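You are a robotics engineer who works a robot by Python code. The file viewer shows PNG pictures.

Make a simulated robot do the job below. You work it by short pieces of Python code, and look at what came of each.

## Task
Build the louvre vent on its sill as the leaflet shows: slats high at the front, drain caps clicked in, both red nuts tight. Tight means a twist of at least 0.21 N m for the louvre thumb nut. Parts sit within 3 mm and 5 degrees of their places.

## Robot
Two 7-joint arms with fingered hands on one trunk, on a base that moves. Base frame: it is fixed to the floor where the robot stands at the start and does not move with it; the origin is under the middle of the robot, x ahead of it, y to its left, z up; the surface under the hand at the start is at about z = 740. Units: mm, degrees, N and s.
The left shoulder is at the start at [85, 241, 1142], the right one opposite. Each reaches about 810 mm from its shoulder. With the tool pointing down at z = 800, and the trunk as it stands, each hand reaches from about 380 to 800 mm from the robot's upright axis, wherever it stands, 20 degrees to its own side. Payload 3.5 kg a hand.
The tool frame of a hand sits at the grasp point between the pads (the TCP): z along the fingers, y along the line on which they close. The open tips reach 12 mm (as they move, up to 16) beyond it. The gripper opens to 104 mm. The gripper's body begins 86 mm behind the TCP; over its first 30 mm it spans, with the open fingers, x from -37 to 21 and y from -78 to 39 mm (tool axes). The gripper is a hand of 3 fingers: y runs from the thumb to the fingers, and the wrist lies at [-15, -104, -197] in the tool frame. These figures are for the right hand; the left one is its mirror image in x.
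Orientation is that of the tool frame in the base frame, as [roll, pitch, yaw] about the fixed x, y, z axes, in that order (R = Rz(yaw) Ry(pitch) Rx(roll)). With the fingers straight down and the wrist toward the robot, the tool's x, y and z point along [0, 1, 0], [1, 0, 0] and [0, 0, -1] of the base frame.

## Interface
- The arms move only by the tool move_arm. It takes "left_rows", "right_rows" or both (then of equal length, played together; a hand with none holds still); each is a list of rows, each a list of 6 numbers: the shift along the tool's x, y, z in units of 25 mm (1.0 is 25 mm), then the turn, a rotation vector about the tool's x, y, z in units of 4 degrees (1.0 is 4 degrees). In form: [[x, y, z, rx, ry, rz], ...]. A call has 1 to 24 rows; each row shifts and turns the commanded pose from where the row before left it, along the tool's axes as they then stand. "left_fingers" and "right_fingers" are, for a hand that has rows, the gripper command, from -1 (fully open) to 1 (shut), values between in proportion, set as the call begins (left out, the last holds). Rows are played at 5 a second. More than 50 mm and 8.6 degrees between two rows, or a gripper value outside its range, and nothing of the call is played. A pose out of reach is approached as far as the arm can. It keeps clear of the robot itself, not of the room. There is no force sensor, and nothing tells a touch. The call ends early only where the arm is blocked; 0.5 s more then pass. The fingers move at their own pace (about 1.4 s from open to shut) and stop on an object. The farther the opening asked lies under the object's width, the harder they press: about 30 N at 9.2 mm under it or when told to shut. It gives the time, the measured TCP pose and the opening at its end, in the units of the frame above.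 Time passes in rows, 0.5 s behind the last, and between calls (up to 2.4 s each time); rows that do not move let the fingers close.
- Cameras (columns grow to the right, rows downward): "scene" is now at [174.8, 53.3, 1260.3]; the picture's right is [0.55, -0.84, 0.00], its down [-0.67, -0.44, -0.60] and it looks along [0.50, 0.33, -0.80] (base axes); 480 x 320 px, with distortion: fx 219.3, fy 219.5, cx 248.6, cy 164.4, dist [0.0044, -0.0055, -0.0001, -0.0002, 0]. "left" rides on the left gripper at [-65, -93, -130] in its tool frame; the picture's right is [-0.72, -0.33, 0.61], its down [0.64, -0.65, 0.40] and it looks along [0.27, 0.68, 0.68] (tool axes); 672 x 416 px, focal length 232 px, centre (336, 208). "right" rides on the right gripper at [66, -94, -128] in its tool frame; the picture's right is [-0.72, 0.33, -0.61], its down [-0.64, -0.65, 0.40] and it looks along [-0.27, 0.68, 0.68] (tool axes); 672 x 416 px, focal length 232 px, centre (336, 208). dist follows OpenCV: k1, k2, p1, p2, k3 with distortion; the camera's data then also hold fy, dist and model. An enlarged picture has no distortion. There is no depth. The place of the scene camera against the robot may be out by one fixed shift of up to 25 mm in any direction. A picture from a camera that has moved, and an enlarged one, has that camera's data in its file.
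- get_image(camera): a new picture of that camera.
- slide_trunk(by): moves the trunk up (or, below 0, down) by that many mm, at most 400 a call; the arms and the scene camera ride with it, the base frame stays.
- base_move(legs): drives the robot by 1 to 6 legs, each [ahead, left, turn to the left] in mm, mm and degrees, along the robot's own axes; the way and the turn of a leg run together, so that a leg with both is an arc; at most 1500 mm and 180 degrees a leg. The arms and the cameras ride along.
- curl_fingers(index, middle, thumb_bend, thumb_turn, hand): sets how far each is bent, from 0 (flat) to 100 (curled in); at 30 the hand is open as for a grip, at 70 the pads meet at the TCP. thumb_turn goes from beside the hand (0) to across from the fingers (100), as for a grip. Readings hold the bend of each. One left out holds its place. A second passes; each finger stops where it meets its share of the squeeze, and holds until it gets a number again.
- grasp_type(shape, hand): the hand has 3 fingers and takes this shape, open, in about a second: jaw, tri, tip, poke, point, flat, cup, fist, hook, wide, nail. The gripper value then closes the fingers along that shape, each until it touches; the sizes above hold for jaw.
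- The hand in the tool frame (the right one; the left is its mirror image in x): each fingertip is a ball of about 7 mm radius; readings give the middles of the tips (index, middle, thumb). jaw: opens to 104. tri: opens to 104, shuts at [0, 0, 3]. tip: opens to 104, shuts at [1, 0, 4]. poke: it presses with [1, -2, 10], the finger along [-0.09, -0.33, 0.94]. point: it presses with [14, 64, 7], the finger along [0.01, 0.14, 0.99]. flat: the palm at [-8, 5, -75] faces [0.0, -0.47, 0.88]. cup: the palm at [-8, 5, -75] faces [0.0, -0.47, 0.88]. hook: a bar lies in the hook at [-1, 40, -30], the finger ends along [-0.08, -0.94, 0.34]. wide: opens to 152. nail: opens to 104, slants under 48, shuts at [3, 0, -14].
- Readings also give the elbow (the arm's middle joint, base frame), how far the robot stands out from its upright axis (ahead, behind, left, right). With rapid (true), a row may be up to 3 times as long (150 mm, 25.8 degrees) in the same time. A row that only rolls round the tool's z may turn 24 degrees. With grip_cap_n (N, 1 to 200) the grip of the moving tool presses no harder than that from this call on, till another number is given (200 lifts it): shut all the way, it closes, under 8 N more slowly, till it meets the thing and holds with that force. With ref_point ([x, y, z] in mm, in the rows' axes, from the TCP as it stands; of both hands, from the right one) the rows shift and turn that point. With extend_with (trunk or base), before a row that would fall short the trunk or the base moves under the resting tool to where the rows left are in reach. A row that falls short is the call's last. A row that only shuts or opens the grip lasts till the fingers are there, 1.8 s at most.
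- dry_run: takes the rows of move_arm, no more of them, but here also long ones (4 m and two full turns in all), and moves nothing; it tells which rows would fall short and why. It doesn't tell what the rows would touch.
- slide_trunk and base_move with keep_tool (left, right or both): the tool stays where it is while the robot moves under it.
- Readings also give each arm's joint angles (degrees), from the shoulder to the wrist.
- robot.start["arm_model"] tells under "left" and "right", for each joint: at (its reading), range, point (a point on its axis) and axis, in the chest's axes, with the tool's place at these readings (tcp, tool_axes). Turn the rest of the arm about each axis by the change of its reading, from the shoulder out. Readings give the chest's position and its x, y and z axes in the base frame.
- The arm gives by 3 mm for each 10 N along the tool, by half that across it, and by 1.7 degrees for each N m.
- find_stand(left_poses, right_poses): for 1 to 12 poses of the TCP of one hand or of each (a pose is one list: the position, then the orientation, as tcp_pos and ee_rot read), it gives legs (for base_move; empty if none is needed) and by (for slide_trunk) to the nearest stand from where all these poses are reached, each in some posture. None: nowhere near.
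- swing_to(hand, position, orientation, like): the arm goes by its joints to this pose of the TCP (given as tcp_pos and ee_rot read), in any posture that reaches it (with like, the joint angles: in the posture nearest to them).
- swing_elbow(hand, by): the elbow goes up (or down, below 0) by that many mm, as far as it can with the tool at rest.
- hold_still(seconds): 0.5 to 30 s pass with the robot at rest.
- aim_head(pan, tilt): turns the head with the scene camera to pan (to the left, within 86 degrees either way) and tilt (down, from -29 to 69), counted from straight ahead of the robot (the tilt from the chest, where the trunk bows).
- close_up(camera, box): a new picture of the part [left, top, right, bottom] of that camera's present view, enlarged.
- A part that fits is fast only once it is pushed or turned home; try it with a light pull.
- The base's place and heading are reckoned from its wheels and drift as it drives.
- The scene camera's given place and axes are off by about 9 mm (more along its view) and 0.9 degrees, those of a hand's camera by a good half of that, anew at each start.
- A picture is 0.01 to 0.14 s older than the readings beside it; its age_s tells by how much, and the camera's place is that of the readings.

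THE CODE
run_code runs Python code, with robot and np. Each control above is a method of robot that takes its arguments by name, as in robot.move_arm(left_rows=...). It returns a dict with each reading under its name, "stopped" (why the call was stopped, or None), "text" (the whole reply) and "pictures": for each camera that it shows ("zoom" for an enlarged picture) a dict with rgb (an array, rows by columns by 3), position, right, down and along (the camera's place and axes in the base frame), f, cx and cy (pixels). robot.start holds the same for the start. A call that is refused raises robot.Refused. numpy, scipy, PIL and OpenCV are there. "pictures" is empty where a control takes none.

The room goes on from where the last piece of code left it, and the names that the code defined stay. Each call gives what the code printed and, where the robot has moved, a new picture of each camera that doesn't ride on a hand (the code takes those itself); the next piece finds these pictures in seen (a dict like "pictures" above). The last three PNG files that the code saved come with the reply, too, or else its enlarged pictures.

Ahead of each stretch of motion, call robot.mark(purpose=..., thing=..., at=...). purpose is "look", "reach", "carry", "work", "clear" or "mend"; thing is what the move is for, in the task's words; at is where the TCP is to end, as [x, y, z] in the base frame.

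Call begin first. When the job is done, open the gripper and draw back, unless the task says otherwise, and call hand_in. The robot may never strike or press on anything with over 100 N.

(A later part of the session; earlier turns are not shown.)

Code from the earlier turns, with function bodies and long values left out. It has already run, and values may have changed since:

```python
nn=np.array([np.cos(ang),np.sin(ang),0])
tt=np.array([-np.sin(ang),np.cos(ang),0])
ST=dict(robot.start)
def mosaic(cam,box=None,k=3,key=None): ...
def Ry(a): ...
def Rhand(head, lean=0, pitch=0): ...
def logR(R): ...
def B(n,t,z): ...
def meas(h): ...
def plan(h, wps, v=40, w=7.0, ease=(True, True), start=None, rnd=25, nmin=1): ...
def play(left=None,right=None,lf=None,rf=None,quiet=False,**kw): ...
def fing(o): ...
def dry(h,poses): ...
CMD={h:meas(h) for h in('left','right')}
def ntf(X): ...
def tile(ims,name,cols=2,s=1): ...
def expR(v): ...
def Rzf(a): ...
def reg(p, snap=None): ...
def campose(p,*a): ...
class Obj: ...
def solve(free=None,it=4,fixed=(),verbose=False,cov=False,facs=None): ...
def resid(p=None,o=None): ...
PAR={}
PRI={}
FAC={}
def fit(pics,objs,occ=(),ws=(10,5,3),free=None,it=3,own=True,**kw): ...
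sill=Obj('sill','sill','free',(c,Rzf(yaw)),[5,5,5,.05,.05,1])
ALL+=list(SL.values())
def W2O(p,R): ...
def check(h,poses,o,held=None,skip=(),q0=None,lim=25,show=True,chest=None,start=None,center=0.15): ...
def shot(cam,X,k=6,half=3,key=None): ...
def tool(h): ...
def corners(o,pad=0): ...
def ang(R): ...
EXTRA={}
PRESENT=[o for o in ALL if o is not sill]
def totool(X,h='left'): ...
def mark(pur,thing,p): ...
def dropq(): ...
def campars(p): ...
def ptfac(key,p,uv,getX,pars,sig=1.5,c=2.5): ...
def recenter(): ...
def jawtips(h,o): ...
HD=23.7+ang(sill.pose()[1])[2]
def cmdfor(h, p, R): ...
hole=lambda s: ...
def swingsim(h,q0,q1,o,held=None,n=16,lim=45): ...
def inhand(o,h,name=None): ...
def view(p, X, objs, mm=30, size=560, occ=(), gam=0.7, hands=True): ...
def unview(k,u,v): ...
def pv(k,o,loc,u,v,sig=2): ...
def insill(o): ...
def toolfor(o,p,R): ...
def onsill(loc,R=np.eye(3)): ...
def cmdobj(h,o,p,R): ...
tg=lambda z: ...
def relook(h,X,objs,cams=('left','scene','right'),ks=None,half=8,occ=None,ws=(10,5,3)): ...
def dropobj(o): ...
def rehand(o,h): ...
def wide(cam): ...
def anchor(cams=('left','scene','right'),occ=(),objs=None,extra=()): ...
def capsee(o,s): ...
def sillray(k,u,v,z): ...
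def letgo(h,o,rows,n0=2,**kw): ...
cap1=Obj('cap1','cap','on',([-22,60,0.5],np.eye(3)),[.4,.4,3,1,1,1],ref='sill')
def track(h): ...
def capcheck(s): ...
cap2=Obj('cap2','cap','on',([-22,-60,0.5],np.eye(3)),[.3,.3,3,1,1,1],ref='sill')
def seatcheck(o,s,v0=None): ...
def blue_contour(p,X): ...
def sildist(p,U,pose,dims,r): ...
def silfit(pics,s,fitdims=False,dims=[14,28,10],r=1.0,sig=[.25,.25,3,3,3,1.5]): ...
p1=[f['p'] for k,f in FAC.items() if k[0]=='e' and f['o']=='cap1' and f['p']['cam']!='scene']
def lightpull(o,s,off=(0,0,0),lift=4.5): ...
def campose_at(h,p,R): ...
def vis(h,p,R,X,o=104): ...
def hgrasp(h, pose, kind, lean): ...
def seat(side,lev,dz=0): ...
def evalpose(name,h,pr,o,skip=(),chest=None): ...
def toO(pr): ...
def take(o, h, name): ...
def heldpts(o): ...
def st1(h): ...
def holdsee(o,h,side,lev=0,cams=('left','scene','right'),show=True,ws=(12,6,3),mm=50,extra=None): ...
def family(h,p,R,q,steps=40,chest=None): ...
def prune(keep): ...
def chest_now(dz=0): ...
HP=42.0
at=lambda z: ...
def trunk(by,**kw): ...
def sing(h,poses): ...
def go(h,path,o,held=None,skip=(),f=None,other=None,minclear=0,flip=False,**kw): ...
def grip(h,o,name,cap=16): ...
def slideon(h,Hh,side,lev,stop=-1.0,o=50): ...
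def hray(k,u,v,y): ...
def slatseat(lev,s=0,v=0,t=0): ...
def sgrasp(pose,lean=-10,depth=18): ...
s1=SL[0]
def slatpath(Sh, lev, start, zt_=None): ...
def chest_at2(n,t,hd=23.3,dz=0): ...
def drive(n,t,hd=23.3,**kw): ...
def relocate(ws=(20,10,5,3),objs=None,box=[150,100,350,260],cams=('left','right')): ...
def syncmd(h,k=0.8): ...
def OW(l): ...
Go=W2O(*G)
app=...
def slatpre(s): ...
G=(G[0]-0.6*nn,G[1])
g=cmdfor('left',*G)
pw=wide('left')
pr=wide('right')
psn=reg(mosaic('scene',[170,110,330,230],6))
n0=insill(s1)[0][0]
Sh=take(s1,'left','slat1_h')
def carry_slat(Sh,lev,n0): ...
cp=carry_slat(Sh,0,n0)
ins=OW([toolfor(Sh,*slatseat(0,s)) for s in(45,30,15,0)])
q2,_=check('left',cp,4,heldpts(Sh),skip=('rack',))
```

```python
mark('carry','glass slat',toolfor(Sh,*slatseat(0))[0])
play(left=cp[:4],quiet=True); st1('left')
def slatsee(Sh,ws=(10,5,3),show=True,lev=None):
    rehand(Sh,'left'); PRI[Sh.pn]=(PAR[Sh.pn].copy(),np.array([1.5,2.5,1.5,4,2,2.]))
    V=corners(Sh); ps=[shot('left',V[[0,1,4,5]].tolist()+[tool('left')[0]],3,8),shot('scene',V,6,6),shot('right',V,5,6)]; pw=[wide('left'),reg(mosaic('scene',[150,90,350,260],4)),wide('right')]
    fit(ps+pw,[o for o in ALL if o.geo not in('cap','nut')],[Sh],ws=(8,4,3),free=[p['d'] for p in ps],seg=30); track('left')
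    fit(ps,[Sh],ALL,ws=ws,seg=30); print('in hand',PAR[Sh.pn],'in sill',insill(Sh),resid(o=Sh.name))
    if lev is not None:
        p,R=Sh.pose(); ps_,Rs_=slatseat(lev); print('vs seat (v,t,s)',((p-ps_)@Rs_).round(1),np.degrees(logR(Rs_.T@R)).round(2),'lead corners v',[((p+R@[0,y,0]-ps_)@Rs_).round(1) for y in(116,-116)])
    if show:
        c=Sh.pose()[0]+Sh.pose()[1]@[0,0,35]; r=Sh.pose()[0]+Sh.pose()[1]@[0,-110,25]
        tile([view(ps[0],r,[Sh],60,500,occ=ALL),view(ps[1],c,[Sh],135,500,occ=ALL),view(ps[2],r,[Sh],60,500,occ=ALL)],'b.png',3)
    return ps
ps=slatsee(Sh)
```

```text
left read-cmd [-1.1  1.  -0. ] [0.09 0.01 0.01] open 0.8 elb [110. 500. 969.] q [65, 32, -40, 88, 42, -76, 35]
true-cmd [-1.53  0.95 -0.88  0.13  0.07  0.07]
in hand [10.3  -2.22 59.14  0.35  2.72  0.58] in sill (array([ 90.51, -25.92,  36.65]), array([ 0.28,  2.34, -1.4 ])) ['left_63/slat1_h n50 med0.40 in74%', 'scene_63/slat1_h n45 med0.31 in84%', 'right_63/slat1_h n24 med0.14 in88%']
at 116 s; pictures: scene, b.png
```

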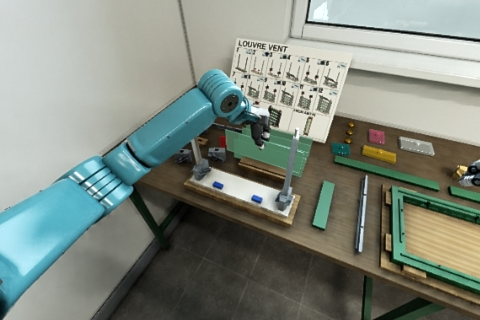

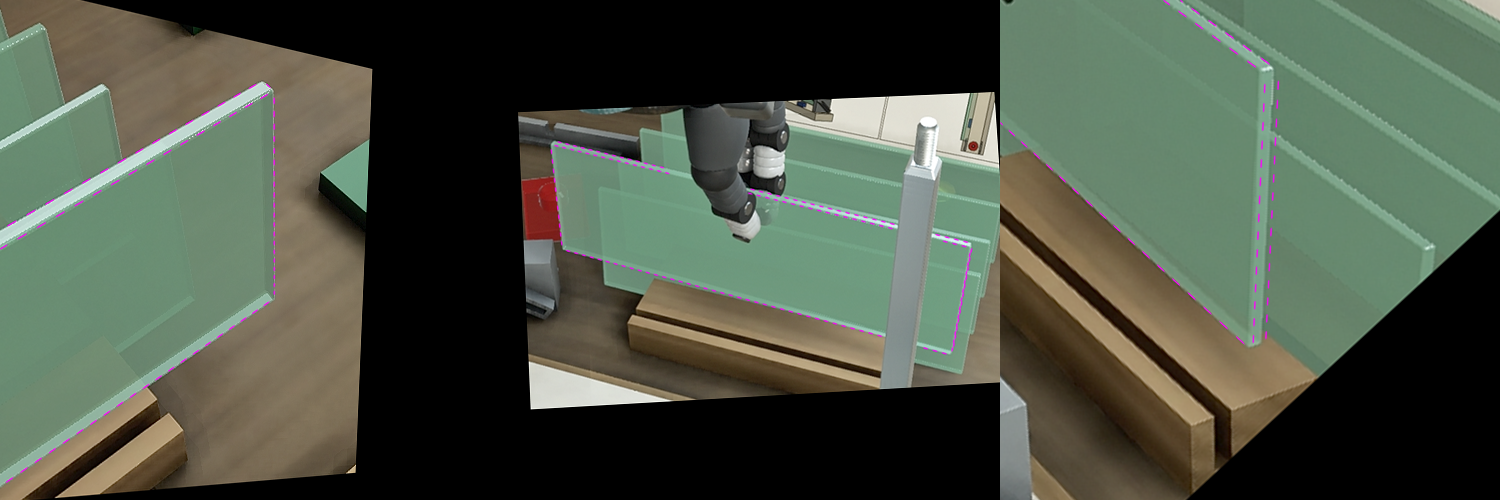

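```python
def carry_slat2(Sh,lev,n0):
    P=lambda n,t,z,yaw,pit:W2O(*toolfor(Sh,*onsill([n,t,z],Rzf(yaw)@Ry(-pit)))); zb=max(66,HP*(lev+1)+16)
    w=[P(n0-14,-20,zb,-8,0),P(55,-2,zb,-24,0),P(0,0,zb,-26,0),P(-62,0,zb,-24,8),P(-52,0,zb+6,-6,35),W2O(*toolfor(Sh,*slatseat(lev,74,6)))]
    return plan('left',w,rnd=18,v=32,w=6.5)+[W2O(*toolfor(Sh,*slatseat(lev,67,1)))]
cp=carry_slat2(Sh,0,n0)
go('left',cp,4,heldpts(Sh),skip=('rack',))
ps=slatsee(Sh,ws=(20,10,5,3),lev=0)
```

```text
left 19 rows; ikerr 3.8; margin 2 (j4 row 13); q [-15, 27, -7, 130, -61, -13, 85] elb [-215, 493, 856]; R1 10(held,18), L1 10(held,18), postR 12(held,4), postL 13(held,7), L1_rib 17(held,18), R1_rib 17(held,18)
left read-cmd [-0.7  0.1 -0.7] [-0.17 -0.07  0.11] open 0.8 elb [-228.  450.  841.] q [-16, 18, -1, 130, -16, -6, 36]
true-cmd [-0.3   0.27 -0.44 -0.06 -0.17  0.06]
in hand [ 8.71 -1.3  59.27  0.22  2.42 -2.25] in sill (array([-34.39,  -1.24,  47.03]), array([  3.8 , -55.36,  -4.73])) ['left_64/slat1_h n37 med0.91 in57%', 'scene_64/slat1_h n31 med1.02 in48%', 'right_64/slat1_h n18 med0.81 in56%']
vs seat (v,t,s) [ 1.6 -1.2 67.1] [-0.09 -0.45 -2.69] lead corners v [array([  7. , 114.6,  67. ]), array([  -3.8, -117.1,   67.3])]
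at 120 s; pictures: scene, b.png
```

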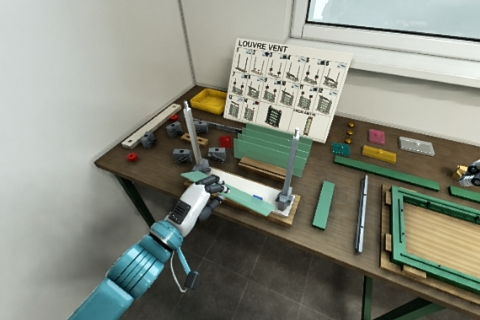

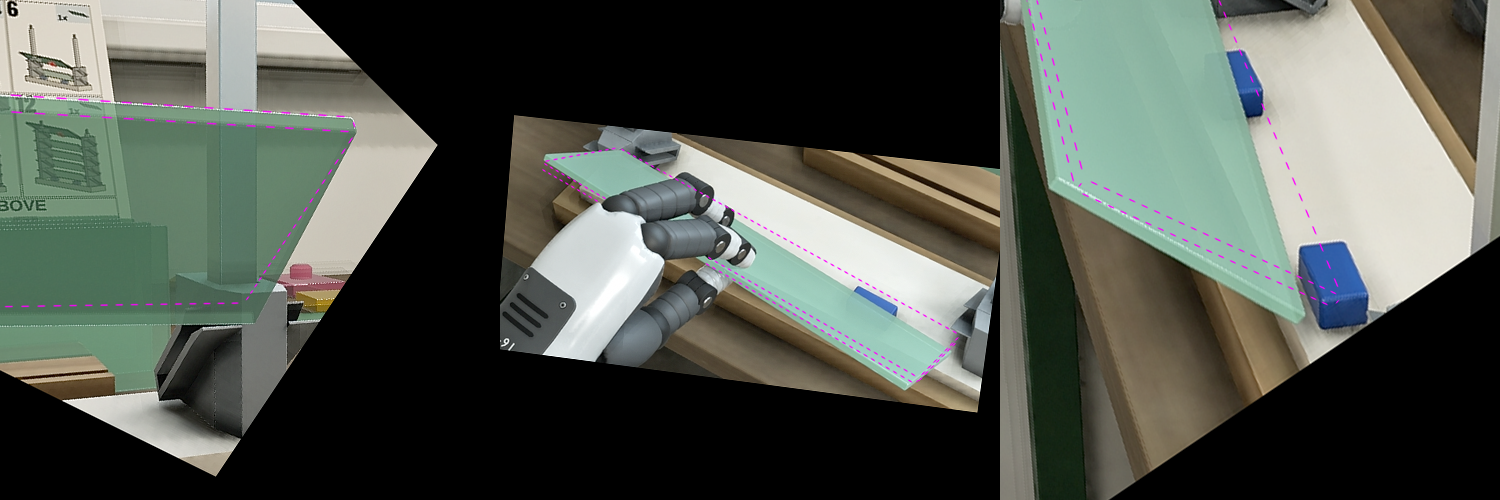

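```python
dropobj(Sh); PRI[Sh.pn]=(PAR[Sh.pn].copy(),np.array([5,10,5,10,15,10.]))
for k,loc,u,v in[(-3,(1.5,-116,74.5),354,121),(-3,(-1.5,-116,0),253,322),(-2,(1,116,74.5),44,156),(-2,(1.5,116,0),122,149),(-2,(0,-116,74.5),406,388),(-2,(1.5,-116,0),448,347),(-1,(0,-116,74.5),50,184),(-1,(0,-116,0),303,320)]: pv(k,Sh,loc,u,v)
solve([Sh.pn],it=6); dropq(); fit(ps,[Sh],ALL,ws=(6,3),seg=30)
def slatrep(Sh,lev):
    p,R=Sh.pose(); ps_,Rs_=slatseat(lev); print('in hand',PAR[Sh.pn],'vs seat (v,t,s)',((p-ps_)@Rs_).round(1),np.degrees(logR(Rs_.T@R)).round(2),'lead corners',[((p+R@[0,y,0]-ps_)@Rs_).round(1) for y in(116,-116)],resid(o=Sh.name))
slatrep(Sh,0); print(ST['left_fingertips'])
c=Sh.pose()[0]+Sh.pose()[1]@[0,0,35]; r=Sh.pose()[0]+Sh.pose()[1]@[0,-110,25]
pg=shot('right',tool('left')[0][None]+np.array([[0,0,30],[0,0,-30]]),6,10); pg2=shot('left',tool('left')[0],5,20)
tile([view(ps[0],r,[Sh],60,500,occ=ALL),view(ps[1],c,[Sh],135,500,occ=ALL),view(ps[2],r,[Sh],60,500,occ=ALL),view(pg,tool('left')[0],[Sh],45,500),view(pg2,tool('left')[0],[Sh],35,500)],'b.png',3)
```

```text
in hand [ 8.73 -6.37 58.49 -1.86  6.08 -3.94] vs seat (v,t,s) [-3.5 -1.1 67.6] [-2.11  3.21 -4.45] lead corners [array([  5.4, 114.5,  63.1]), array([ -12.4, -116.6,   72.1])] ['left_64/slat1_h n51 med0.71 in61%', 'scene_64/slat1_h n49 med0.38 in82%', 'right_64/slat1_h n41 med0.30 in80%']
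[[-7.2, 5.1, 2.8], [10.1, 7.0, 2.5], [0.2, -6.6, 1.6]]
at 120 s; pictures: b.png
```

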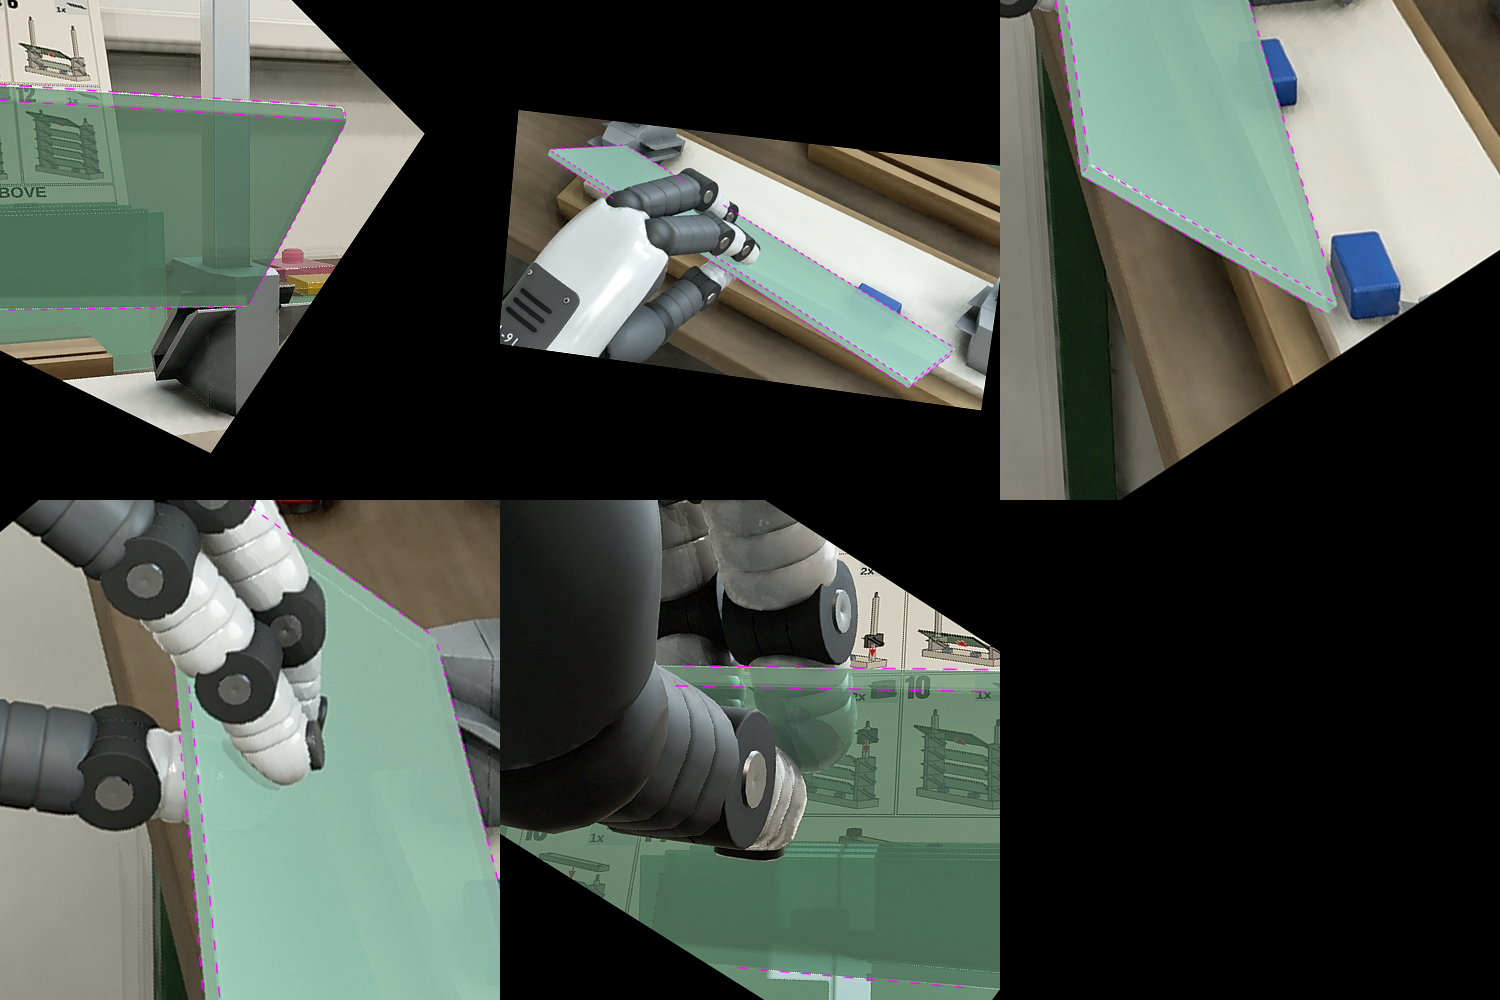

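```python
g=cmdobj('left',Sh,*slatseat(0,61,0.5))
go('left',plan('left',[g],v=8,w=2.5),4,heldpts(Sh))
ps=slatsee(Sh,ws=(14,8,4,3),lev=0)
```

```text
left 4 rows; ikerr 0.0; margin 15 (j4 row 0); q [-15, 8, 0, 127, -19, 0, 34] elb [-229, 402, 832]; R1 4(held,3), L1 4(held,3), R1_rib 11(held,3), L1_rib 12(held,3), postL 23(held,0), postR 24(held,3)
left read-cmd [-0.6 -0.2 -0.5] [ 0.03 -0.02  0.11] open 0.8 elb [-234.  400.  833.] q [-15, 8, 0, 127, -19, 0, 34]
true-cmd [ 0.01  0.34 -1.    0.04 -0.11 -0.05]
in hand [ 8.77 -6.48 58.44 -1.74  6.13 -3.44] in sill (array([-29.82,  -0.04,  41.97]), array([ -0.45, -54.92,   0.62])) ['left_65/slat1_h n52 med0.54 in75%', 'scene_65/slat1_h n51 med0.40 in94%', 'right_65/slat1_h n39 med0.45 in90%']
vs seat (v,t,s) [ 0.1 -0.  60.5] [0.06 0.07 0.36] lead corners v [array([ -0.7, 116. ,  60.6]), array([   0.8, -116. ,   60.3])]
at 122 s; pictures: scene, b.png
```

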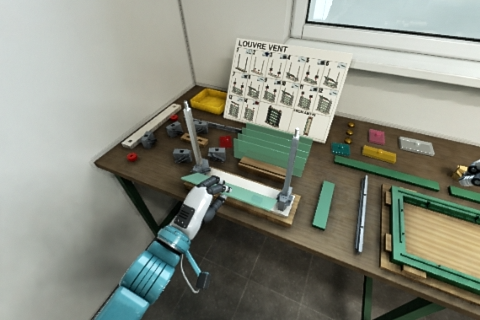

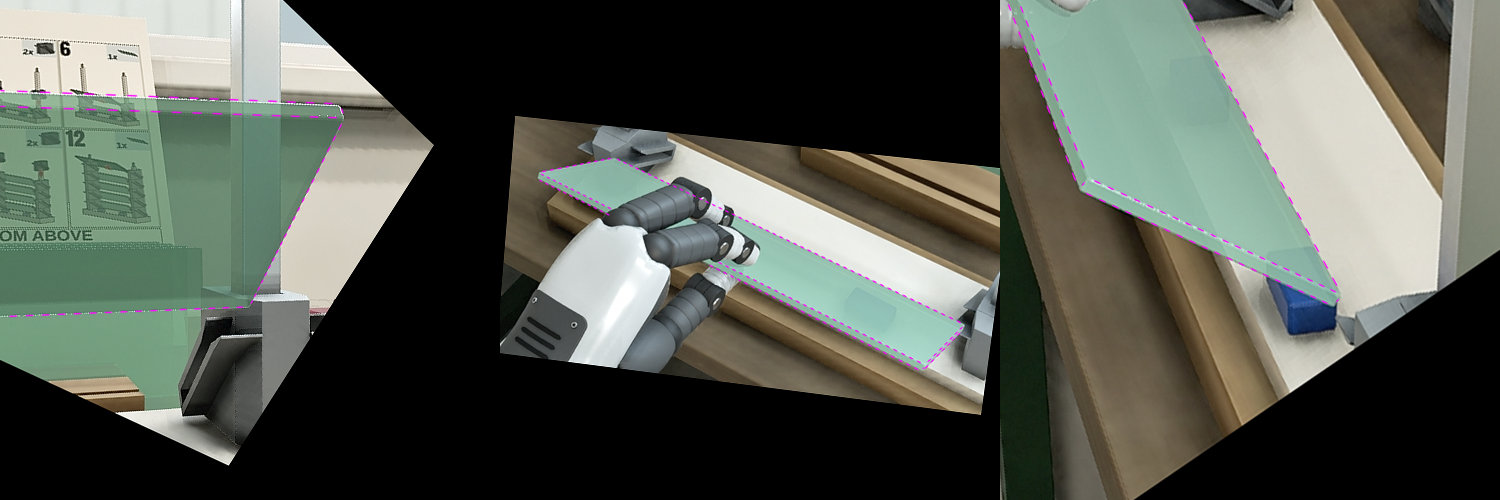

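```python
def slatin(Sh,lev):
    g=cmdobj('left',Sh,*slatseat(lev,0)); ax=W2O(np.zeros(3),slatseat(lev)[1])[1][:,2]; at=lambda s:(g[0]+ax*s,g[1])
    s0=(Sh.pose()[0]-slatseat(lev)[0])@slatseat(lev)[1][:,2]
    first=[at(s) for s in(s0-3,52,45,38,31,25)]; rest=[at(s) for s in(20,12,6,2,-0.8)]
    check('left',first+rest,4); t=dry('left',first+rest)
    if not t.startswith('every'): print(t); raise RuntimeError('not played')
    play(left=first,quiet=True); st1('left'); e=(meas('left')[0]-CMD['left'][0])@ax
    if e>3.5: raise RuntimeError('blocked')
    play(left=rest,quiet=True); st1('left')
slatin(Sh,0)
ps=slatsee(Sh,ws=(10,5,3),lev=0)
```

```text
left 11 rows; ikerr 0.0; margin 18 (j4 row 0); q [-5, 7, -1, 113, -14, 4, 27] elb [-180, 397, 816]; sill 23(thumb,10)
left read-cmd [-0.2  0.2 -0.5] [-0.3  -0.17 -0.03] open 0.8 elb [-201.  400.  821.] q [-10, 7, 0, 119, -19, 2, 33]
left read-cmd [-1.1 -0.6  0.8] [-0.3  -0.17 -0.03] open 0.8 elb [-183.  394.  818.] q [-5, 6, -1, 113, -19, 4, 33]
true-cmd [-0.66 -0.33  0.12 -0.23 -0.09  0.17]
in hand [ 8.76 -6.8  58.36 -1.78  6.52 -3.43] in sill (array([19.14, -0.33,  7.55]), array([ -0.48, -54.49,   0.58])) ['left_67/slat1_h n40 med0.32 in78%', 'scene_67/slat1_h n33 med0.36 in94%', 'right_67/slat1_h n22 med0.21 in77%']
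vs seat (v,t,s) [-0.  -0.3  0.6] [-0.    0.51  0.34] lead corners v [array([ -0.7, 115.7,   0.6]), array([   0.6, -116.3,    0.6])]
at 124 s; pictures: scene, b.png
```

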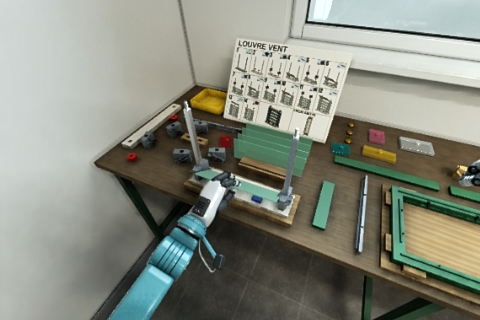

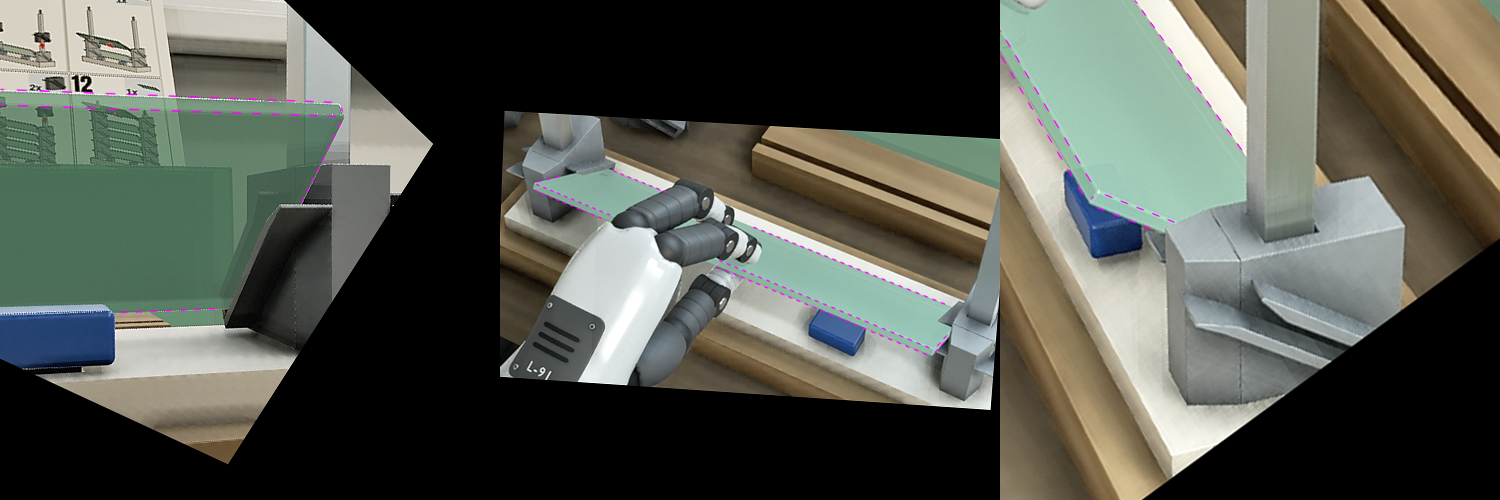

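```python
pc=shot('left',corners(cap2),6,6); v_a=view(pc,onsill([-29,-60,2])[0],[],18,600,gam=.6)
def slatdone(Sh,lev,name):
    p,R=CMD['left']; ax=W2O(np.zeros(3),slatseat(lev)[1])[1][:,2]; mark('clear','glass slat',p+ax*45)
    letgo('left',20,[(p+ax*d,R) for d in(6,20,36,45)],quiet=True); dropobj(Sh)
    o=Obj(name,'slat','on',(np.array([0,0,21+HP*lev])+Ry(-55)@[0,0,-24],Ry(-55)),[1,1,1,.5,1,.5],ref='sill'); ALL.append(o); PRESENT.append(o); return o
S1=slatdone(Sh,0,'S1')
pw=wide('left'); pr=wide('right'); psn=reg(mosaic('scene',[170,130,330,235],6))
fit([pw,pr,psn],[o for o in ALL if o.geo not in('cap','nut') and o is not S1],[S1],ws=(8,4,3),free=[pw['d'],pr['d'],psn['d']],seg=30); track('left')
fit([pw,pr,psn],[S1],ALL,ws=(6,3),seg=30); slatrep(S1,0)
pc=shot('left',corners(cap2),6,6); pc1=shot('left',corners(cap1),6,6)
tile([v_a,view(pc,onsill([-29,-60,2])[0],[],18,600,gam=.6),view(pc1,onsill([-29,60,2])[0],[],30,600,gam=.6),view(psn,sill.pose()[0],[],160,600)],'b.png',2)
```

```text
true-cmd [-1.72  0.2   0.35 -0.27 -0.05  0.12]
in hand [19.39 -0.54  6.96 -0.03  0.    0.05] vs seat (v,t,s) [-0.4 -0.5  0.1] [-0.03  0.    0.05] lead corners [array([ -0.5, 115.5,   0. ]), array([  -0.3, -116.5,    0.1])] ['left_68/S1 n35 med0.31 in77%', 'right_68/S1 n6 med0.19 in100%', 'scene_68/S1 n37 med0.42 in92%']
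at 127 s; pictures: scene, b.png
```

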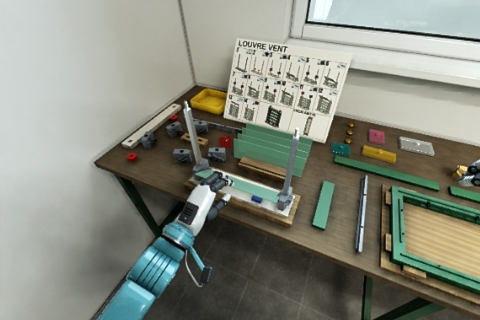

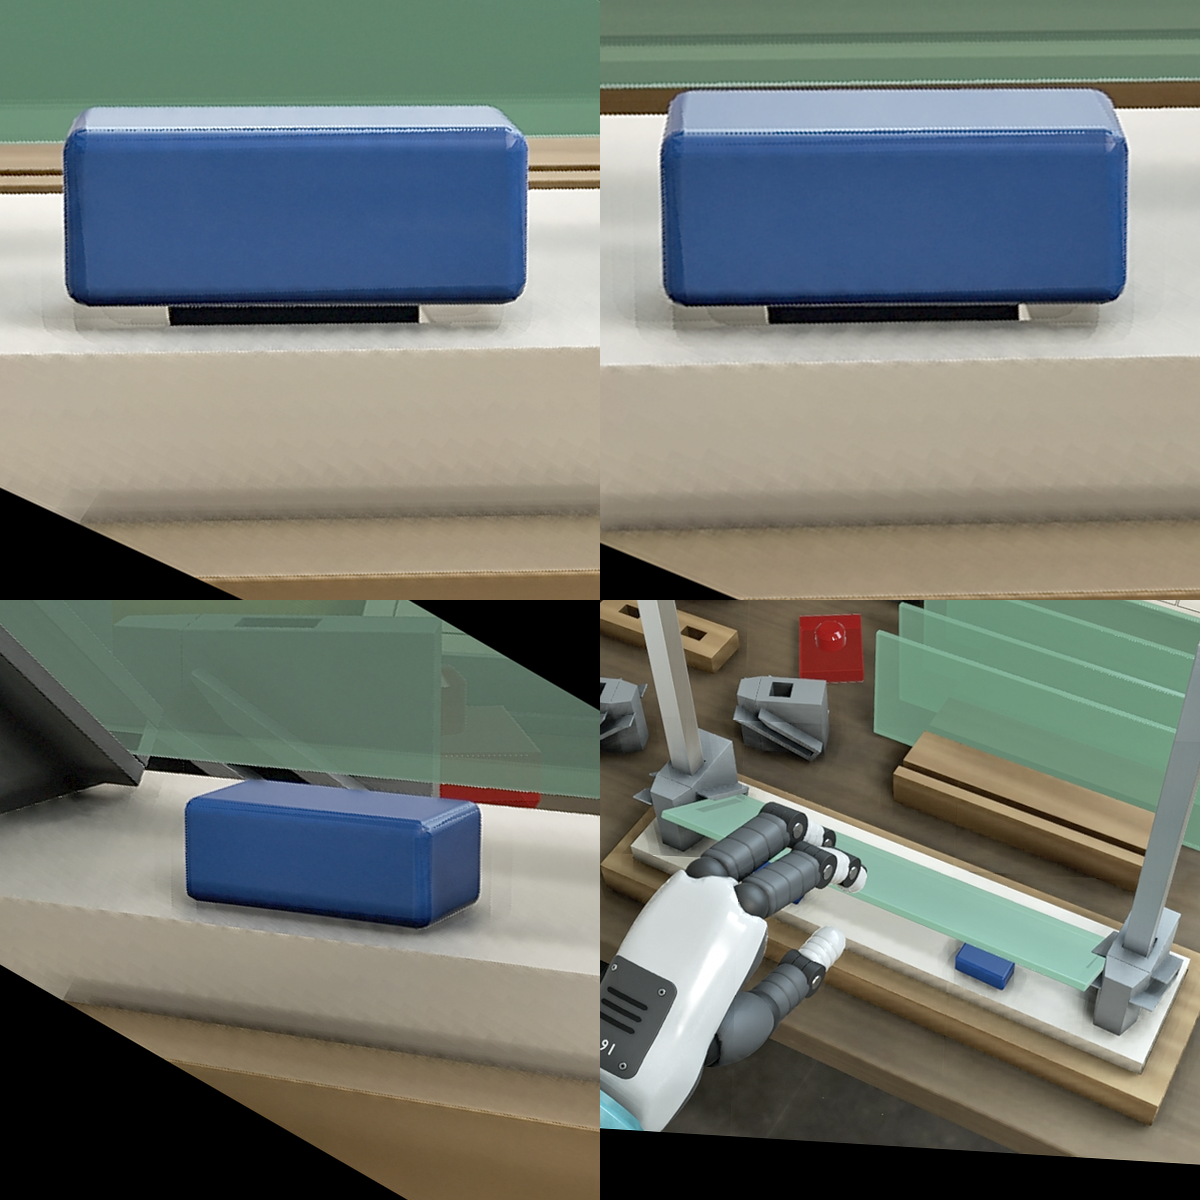

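```python
cands=[f['p'] for k,f in FAC.items() if k[0]=='e' and f['p']['snap'] in(67,) and f['p']['cam']=='left']
cands=list({id(p):p for p in cands}.values()); print([(p['rgb'].shape,p['f']) for p in cands])
pwl=max(cands,key=lambda p:p['rgb'].size)
print(silfit([pc1],1),silfit([pc],-1),silfit([pc1,p1[0]],1,sig=[.5,.5,3,3,3,3]))
for p_,s in((pc1,1),(pc,-1)):
    o,_=campose(p_); d=onsill([-29,60*s,0])[0]-o; print('elev',np.degrees(np.arcsin(-d[2]/np.linalg.norm(d))))
tile([view(pwl,onsill([-29,60,2])[0],[],20,600,gam=.5),view(pc1,onsill([-29,55,2])[0],[],14,600,gam=.4)],'b.png',2)
```

```text
[((416, 672, 3), 697.2), ((832, 1344, 3), 464.8)]
(array([ 0.07, -0.15,  0.87,  0.12, -2.48, -0.93]), 'inl 151/190 rms 0.12') (array([ 0.14,  0.21,  1.8 ,  0.49, -2.11, -0.1 ]), 'inl 205/217 rms 0.07') (array([ 0.06,  0.2 ,  0.85,  0.26, -2.42, -0.33]), 'inl 281/370 rms 0.11')
elev 13.959174498102447
elev 15.701148688538224
at 127 s; pictures: b.png
```

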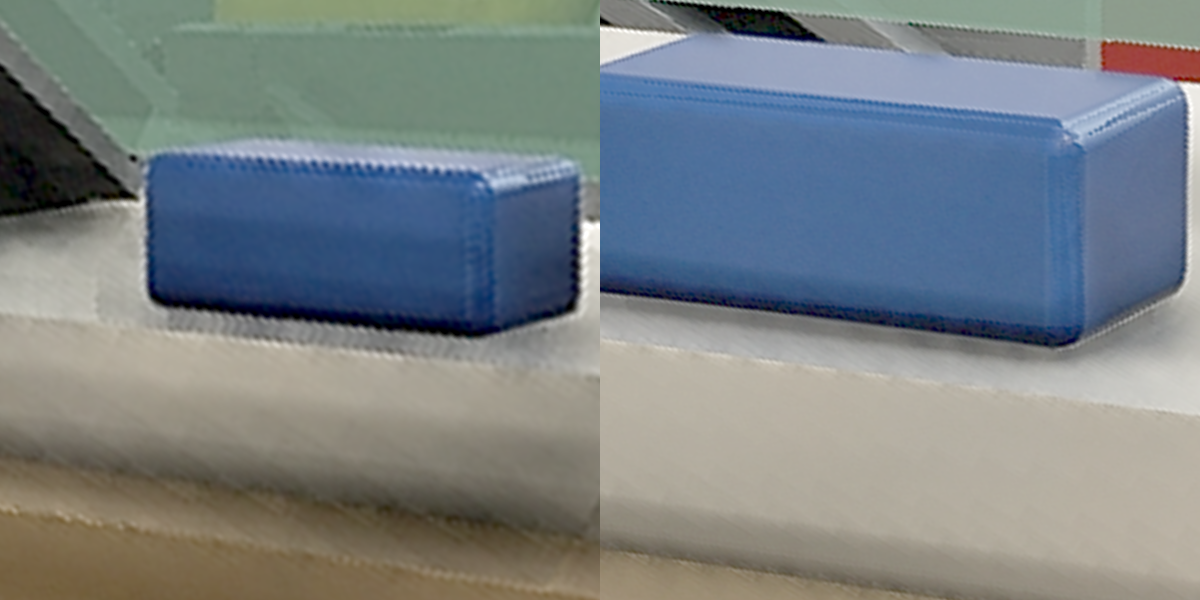

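```python
import inspect
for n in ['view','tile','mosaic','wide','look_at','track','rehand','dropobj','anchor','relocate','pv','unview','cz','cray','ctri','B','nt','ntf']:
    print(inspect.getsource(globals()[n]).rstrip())
print({k:v for k,v in ST.items()})
print([o.name for o in PRESENT], [o.name for o in ALL], EXTRA.keys())
for k in PAR:
    if k.startswith('g_') or k.startswith('stand') or k=='zt': print(k,PAR[k].round(1))
```

```text
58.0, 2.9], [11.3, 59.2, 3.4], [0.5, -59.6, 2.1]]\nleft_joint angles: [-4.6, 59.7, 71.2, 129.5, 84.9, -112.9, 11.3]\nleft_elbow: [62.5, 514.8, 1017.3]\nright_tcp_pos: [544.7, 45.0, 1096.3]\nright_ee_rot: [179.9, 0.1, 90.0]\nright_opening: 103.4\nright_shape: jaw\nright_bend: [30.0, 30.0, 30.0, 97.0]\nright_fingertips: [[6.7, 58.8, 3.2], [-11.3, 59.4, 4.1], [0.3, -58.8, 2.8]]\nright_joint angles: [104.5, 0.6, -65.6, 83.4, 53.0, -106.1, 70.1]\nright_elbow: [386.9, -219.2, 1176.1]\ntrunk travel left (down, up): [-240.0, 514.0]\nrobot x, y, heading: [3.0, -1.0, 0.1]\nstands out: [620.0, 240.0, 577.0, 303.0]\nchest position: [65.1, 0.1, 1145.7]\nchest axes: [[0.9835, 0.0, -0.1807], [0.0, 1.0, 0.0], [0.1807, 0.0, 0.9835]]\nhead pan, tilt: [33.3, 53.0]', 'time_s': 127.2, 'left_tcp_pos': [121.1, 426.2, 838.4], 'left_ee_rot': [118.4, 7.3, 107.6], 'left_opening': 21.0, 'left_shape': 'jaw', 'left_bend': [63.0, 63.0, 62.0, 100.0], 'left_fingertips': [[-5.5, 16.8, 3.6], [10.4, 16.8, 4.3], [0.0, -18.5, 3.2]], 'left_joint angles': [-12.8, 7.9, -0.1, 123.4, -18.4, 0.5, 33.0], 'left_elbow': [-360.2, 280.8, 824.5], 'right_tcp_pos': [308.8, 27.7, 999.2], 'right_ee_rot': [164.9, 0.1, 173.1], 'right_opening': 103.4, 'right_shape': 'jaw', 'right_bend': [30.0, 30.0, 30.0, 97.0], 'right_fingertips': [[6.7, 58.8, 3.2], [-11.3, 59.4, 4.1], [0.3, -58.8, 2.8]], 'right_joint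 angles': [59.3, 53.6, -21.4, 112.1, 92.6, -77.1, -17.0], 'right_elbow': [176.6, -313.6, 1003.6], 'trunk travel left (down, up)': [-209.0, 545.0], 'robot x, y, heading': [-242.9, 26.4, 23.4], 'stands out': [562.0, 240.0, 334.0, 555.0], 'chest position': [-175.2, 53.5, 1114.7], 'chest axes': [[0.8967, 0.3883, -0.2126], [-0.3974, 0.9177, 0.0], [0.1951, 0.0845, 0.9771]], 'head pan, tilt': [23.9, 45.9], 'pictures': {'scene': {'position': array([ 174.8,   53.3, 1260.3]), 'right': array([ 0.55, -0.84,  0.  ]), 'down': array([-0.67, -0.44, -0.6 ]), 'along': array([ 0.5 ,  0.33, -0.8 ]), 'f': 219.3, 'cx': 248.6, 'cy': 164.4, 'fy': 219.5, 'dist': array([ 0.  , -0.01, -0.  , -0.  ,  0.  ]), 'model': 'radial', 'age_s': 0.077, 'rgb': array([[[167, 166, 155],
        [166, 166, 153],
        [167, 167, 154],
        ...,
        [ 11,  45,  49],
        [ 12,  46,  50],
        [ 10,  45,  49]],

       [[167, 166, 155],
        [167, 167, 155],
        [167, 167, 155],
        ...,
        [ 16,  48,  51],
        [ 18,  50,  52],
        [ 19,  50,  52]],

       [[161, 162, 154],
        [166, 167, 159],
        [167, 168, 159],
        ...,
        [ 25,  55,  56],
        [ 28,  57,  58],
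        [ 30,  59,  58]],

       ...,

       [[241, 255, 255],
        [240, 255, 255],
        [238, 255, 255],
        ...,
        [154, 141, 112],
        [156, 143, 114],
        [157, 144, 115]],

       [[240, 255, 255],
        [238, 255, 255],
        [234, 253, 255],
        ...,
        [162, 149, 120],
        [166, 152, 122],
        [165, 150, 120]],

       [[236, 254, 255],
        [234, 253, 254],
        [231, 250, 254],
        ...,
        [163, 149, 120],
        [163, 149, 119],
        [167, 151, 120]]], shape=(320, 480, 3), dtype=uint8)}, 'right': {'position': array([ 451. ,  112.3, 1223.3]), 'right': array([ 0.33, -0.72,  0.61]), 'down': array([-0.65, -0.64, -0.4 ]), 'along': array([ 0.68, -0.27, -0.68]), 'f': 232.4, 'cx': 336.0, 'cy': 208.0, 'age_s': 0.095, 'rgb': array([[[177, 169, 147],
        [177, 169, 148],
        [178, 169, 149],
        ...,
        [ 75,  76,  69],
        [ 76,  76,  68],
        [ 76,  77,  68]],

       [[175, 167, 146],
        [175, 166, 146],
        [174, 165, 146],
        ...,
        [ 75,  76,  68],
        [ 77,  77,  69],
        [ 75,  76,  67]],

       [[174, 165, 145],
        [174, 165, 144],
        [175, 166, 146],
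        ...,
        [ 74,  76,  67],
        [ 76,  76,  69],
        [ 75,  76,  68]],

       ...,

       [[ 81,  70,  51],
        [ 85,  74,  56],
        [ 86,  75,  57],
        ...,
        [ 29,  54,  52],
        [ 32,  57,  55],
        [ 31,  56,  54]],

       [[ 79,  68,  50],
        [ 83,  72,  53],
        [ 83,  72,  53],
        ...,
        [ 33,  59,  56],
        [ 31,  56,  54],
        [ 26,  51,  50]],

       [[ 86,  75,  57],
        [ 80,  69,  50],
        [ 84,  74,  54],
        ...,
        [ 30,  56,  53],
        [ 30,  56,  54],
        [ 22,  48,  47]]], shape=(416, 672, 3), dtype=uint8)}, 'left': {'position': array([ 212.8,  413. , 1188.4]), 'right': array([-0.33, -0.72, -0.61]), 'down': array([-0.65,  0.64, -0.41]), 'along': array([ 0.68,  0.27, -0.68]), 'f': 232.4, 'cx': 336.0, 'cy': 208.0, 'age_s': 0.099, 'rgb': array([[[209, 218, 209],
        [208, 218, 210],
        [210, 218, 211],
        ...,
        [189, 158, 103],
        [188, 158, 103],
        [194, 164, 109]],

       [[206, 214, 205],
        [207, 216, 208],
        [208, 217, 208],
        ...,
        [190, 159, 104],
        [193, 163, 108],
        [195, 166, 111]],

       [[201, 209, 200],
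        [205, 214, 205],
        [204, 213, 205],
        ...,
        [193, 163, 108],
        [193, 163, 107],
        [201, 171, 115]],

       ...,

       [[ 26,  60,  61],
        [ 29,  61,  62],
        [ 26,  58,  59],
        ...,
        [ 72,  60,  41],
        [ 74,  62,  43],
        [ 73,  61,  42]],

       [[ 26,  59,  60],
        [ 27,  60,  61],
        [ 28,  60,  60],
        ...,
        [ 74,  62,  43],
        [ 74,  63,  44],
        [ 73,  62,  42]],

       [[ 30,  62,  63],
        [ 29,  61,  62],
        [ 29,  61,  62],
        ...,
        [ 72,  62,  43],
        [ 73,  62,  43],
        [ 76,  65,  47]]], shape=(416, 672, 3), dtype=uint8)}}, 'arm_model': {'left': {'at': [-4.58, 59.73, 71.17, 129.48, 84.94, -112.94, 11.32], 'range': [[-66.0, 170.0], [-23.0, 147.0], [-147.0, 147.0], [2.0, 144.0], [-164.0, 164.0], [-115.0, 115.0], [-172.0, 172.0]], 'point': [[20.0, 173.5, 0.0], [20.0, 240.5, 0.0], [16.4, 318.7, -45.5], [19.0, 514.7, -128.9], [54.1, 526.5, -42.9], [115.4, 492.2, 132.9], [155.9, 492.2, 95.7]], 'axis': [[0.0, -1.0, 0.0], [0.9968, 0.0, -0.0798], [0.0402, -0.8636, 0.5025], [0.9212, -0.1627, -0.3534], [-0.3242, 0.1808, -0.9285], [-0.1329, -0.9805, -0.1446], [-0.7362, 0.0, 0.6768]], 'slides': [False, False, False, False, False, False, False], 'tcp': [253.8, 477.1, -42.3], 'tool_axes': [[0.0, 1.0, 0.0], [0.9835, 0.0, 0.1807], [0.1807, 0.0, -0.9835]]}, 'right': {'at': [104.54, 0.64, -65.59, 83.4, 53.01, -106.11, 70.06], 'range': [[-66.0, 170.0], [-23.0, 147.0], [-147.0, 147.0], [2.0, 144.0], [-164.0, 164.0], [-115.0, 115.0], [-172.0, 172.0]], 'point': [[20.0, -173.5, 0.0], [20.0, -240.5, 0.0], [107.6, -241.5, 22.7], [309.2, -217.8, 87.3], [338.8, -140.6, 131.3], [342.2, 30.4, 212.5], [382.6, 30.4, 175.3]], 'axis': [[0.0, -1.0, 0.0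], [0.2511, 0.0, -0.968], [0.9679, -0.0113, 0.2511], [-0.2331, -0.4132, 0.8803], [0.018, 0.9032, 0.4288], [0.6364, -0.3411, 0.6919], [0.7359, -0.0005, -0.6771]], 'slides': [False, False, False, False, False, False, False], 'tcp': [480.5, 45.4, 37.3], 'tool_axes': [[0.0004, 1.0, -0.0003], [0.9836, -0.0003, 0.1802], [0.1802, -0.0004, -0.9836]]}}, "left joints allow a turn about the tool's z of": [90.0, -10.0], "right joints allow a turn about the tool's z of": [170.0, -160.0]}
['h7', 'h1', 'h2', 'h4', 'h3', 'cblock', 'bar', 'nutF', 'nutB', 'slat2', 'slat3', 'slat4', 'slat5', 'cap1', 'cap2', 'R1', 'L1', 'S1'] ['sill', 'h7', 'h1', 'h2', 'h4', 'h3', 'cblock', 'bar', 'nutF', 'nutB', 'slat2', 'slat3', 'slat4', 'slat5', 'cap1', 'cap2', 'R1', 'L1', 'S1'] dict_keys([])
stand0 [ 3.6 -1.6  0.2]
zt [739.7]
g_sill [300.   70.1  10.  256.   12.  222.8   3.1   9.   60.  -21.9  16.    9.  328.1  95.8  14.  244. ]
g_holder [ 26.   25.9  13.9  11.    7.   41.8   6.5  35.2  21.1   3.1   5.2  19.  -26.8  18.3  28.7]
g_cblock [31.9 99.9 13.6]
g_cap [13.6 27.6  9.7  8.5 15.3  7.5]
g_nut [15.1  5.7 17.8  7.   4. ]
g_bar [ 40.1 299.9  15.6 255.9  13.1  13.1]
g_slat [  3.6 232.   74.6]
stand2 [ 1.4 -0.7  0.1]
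at 127 s; pictures: none, as the robot has not moved
```

```python
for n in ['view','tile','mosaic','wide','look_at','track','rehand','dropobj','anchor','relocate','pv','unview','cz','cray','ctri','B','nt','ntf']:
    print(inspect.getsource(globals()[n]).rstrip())
ps=wide('scene'); pr=wide('right'); pl=wide('left')
from PIL import Image
for n,p in (('a',ps),('b',pr),('c',pl)):
    im=Image.fromarray(p['rgb']); print(im.size); im.thumbnail((1400,1000)); im.save(n+'.png')
```

```text
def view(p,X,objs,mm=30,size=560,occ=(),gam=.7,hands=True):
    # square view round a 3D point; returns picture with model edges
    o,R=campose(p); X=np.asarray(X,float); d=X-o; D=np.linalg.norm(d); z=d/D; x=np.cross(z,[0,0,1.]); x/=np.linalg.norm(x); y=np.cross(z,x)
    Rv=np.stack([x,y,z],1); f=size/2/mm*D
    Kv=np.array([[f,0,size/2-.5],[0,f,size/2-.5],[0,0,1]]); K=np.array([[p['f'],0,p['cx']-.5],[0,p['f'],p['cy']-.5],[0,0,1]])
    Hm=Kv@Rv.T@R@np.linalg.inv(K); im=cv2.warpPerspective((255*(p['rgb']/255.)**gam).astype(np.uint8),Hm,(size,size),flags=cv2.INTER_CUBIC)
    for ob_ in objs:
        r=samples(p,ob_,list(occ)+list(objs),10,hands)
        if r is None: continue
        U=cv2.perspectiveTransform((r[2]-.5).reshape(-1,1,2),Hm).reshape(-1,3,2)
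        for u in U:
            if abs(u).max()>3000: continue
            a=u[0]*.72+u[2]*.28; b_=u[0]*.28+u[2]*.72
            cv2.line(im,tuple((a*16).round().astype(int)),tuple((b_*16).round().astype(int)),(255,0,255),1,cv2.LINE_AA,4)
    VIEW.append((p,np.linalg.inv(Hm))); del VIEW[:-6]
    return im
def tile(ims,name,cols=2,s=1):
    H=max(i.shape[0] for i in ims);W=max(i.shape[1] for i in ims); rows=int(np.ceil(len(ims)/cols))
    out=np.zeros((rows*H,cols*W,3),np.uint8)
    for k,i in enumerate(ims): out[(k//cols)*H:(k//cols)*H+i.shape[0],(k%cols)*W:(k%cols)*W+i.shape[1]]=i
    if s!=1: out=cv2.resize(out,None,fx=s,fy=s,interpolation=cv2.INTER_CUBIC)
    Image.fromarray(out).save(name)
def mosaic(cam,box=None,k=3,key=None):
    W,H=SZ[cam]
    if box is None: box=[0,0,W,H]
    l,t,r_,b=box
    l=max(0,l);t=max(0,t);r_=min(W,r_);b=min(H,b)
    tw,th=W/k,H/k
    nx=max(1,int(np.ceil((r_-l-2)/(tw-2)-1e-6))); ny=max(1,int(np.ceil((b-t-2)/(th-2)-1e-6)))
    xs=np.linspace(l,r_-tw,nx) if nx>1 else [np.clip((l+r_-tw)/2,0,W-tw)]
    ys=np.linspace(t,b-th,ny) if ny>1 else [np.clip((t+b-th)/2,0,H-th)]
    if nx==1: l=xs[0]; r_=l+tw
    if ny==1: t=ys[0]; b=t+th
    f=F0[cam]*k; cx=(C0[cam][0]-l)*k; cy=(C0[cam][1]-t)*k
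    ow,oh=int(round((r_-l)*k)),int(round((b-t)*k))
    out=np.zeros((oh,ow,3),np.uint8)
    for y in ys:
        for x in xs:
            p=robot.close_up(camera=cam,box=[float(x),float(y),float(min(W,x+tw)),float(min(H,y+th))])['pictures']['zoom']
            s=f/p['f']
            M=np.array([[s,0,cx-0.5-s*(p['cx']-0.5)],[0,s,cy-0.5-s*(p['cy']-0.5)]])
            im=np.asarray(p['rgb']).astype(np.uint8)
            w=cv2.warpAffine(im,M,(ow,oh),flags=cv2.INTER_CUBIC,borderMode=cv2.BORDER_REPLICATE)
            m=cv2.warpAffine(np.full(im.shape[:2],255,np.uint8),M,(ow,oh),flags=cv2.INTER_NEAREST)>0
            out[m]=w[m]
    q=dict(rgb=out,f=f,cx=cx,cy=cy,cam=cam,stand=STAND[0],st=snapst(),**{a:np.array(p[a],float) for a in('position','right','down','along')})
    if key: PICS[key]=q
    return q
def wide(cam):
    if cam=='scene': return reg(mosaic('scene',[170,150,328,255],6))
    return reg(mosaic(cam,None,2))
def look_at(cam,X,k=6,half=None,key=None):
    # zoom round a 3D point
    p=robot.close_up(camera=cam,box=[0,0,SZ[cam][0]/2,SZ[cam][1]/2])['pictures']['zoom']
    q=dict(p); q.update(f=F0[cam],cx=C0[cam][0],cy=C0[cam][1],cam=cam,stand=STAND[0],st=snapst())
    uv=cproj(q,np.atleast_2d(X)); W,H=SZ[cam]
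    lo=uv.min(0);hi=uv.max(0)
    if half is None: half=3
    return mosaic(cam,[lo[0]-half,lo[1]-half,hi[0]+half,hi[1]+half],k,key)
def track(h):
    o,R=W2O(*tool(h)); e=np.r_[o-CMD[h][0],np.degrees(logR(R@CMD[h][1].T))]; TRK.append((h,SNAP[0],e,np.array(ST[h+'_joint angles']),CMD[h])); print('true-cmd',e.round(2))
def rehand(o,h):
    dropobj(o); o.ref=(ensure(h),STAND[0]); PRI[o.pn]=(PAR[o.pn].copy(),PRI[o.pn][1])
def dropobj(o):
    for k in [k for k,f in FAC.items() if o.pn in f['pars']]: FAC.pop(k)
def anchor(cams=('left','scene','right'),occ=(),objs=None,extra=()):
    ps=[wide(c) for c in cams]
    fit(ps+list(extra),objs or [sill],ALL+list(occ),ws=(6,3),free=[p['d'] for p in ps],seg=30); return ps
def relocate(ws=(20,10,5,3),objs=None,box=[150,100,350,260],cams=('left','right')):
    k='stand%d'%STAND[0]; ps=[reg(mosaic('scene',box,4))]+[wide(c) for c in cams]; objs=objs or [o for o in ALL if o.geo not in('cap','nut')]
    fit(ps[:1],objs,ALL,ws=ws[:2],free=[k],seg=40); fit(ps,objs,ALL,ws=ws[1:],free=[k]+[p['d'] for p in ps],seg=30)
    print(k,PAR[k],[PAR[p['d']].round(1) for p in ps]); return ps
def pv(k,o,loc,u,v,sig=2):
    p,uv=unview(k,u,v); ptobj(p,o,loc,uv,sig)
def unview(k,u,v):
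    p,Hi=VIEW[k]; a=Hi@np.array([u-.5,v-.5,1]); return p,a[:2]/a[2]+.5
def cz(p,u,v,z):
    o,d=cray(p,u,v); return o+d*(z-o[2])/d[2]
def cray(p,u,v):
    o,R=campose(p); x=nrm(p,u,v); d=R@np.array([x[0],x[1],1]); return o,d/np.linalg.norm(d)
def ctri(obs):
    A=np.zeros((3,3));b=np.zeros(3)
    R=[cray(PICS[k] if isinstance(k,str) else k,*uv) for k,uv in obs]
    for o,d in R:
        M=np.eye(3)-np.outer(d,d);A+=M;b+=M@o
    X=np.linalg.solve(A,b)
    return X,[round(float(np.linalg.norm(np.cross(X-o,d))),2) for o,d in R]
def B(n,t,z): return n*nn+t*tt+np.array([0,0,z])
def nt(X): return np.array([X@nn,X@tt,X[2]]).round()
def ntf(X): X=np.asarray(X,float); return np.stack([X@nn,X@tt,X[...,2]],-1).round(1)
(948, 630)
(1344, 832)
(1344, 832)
at 127 s; pictures: a.png, b.png, c.png
```

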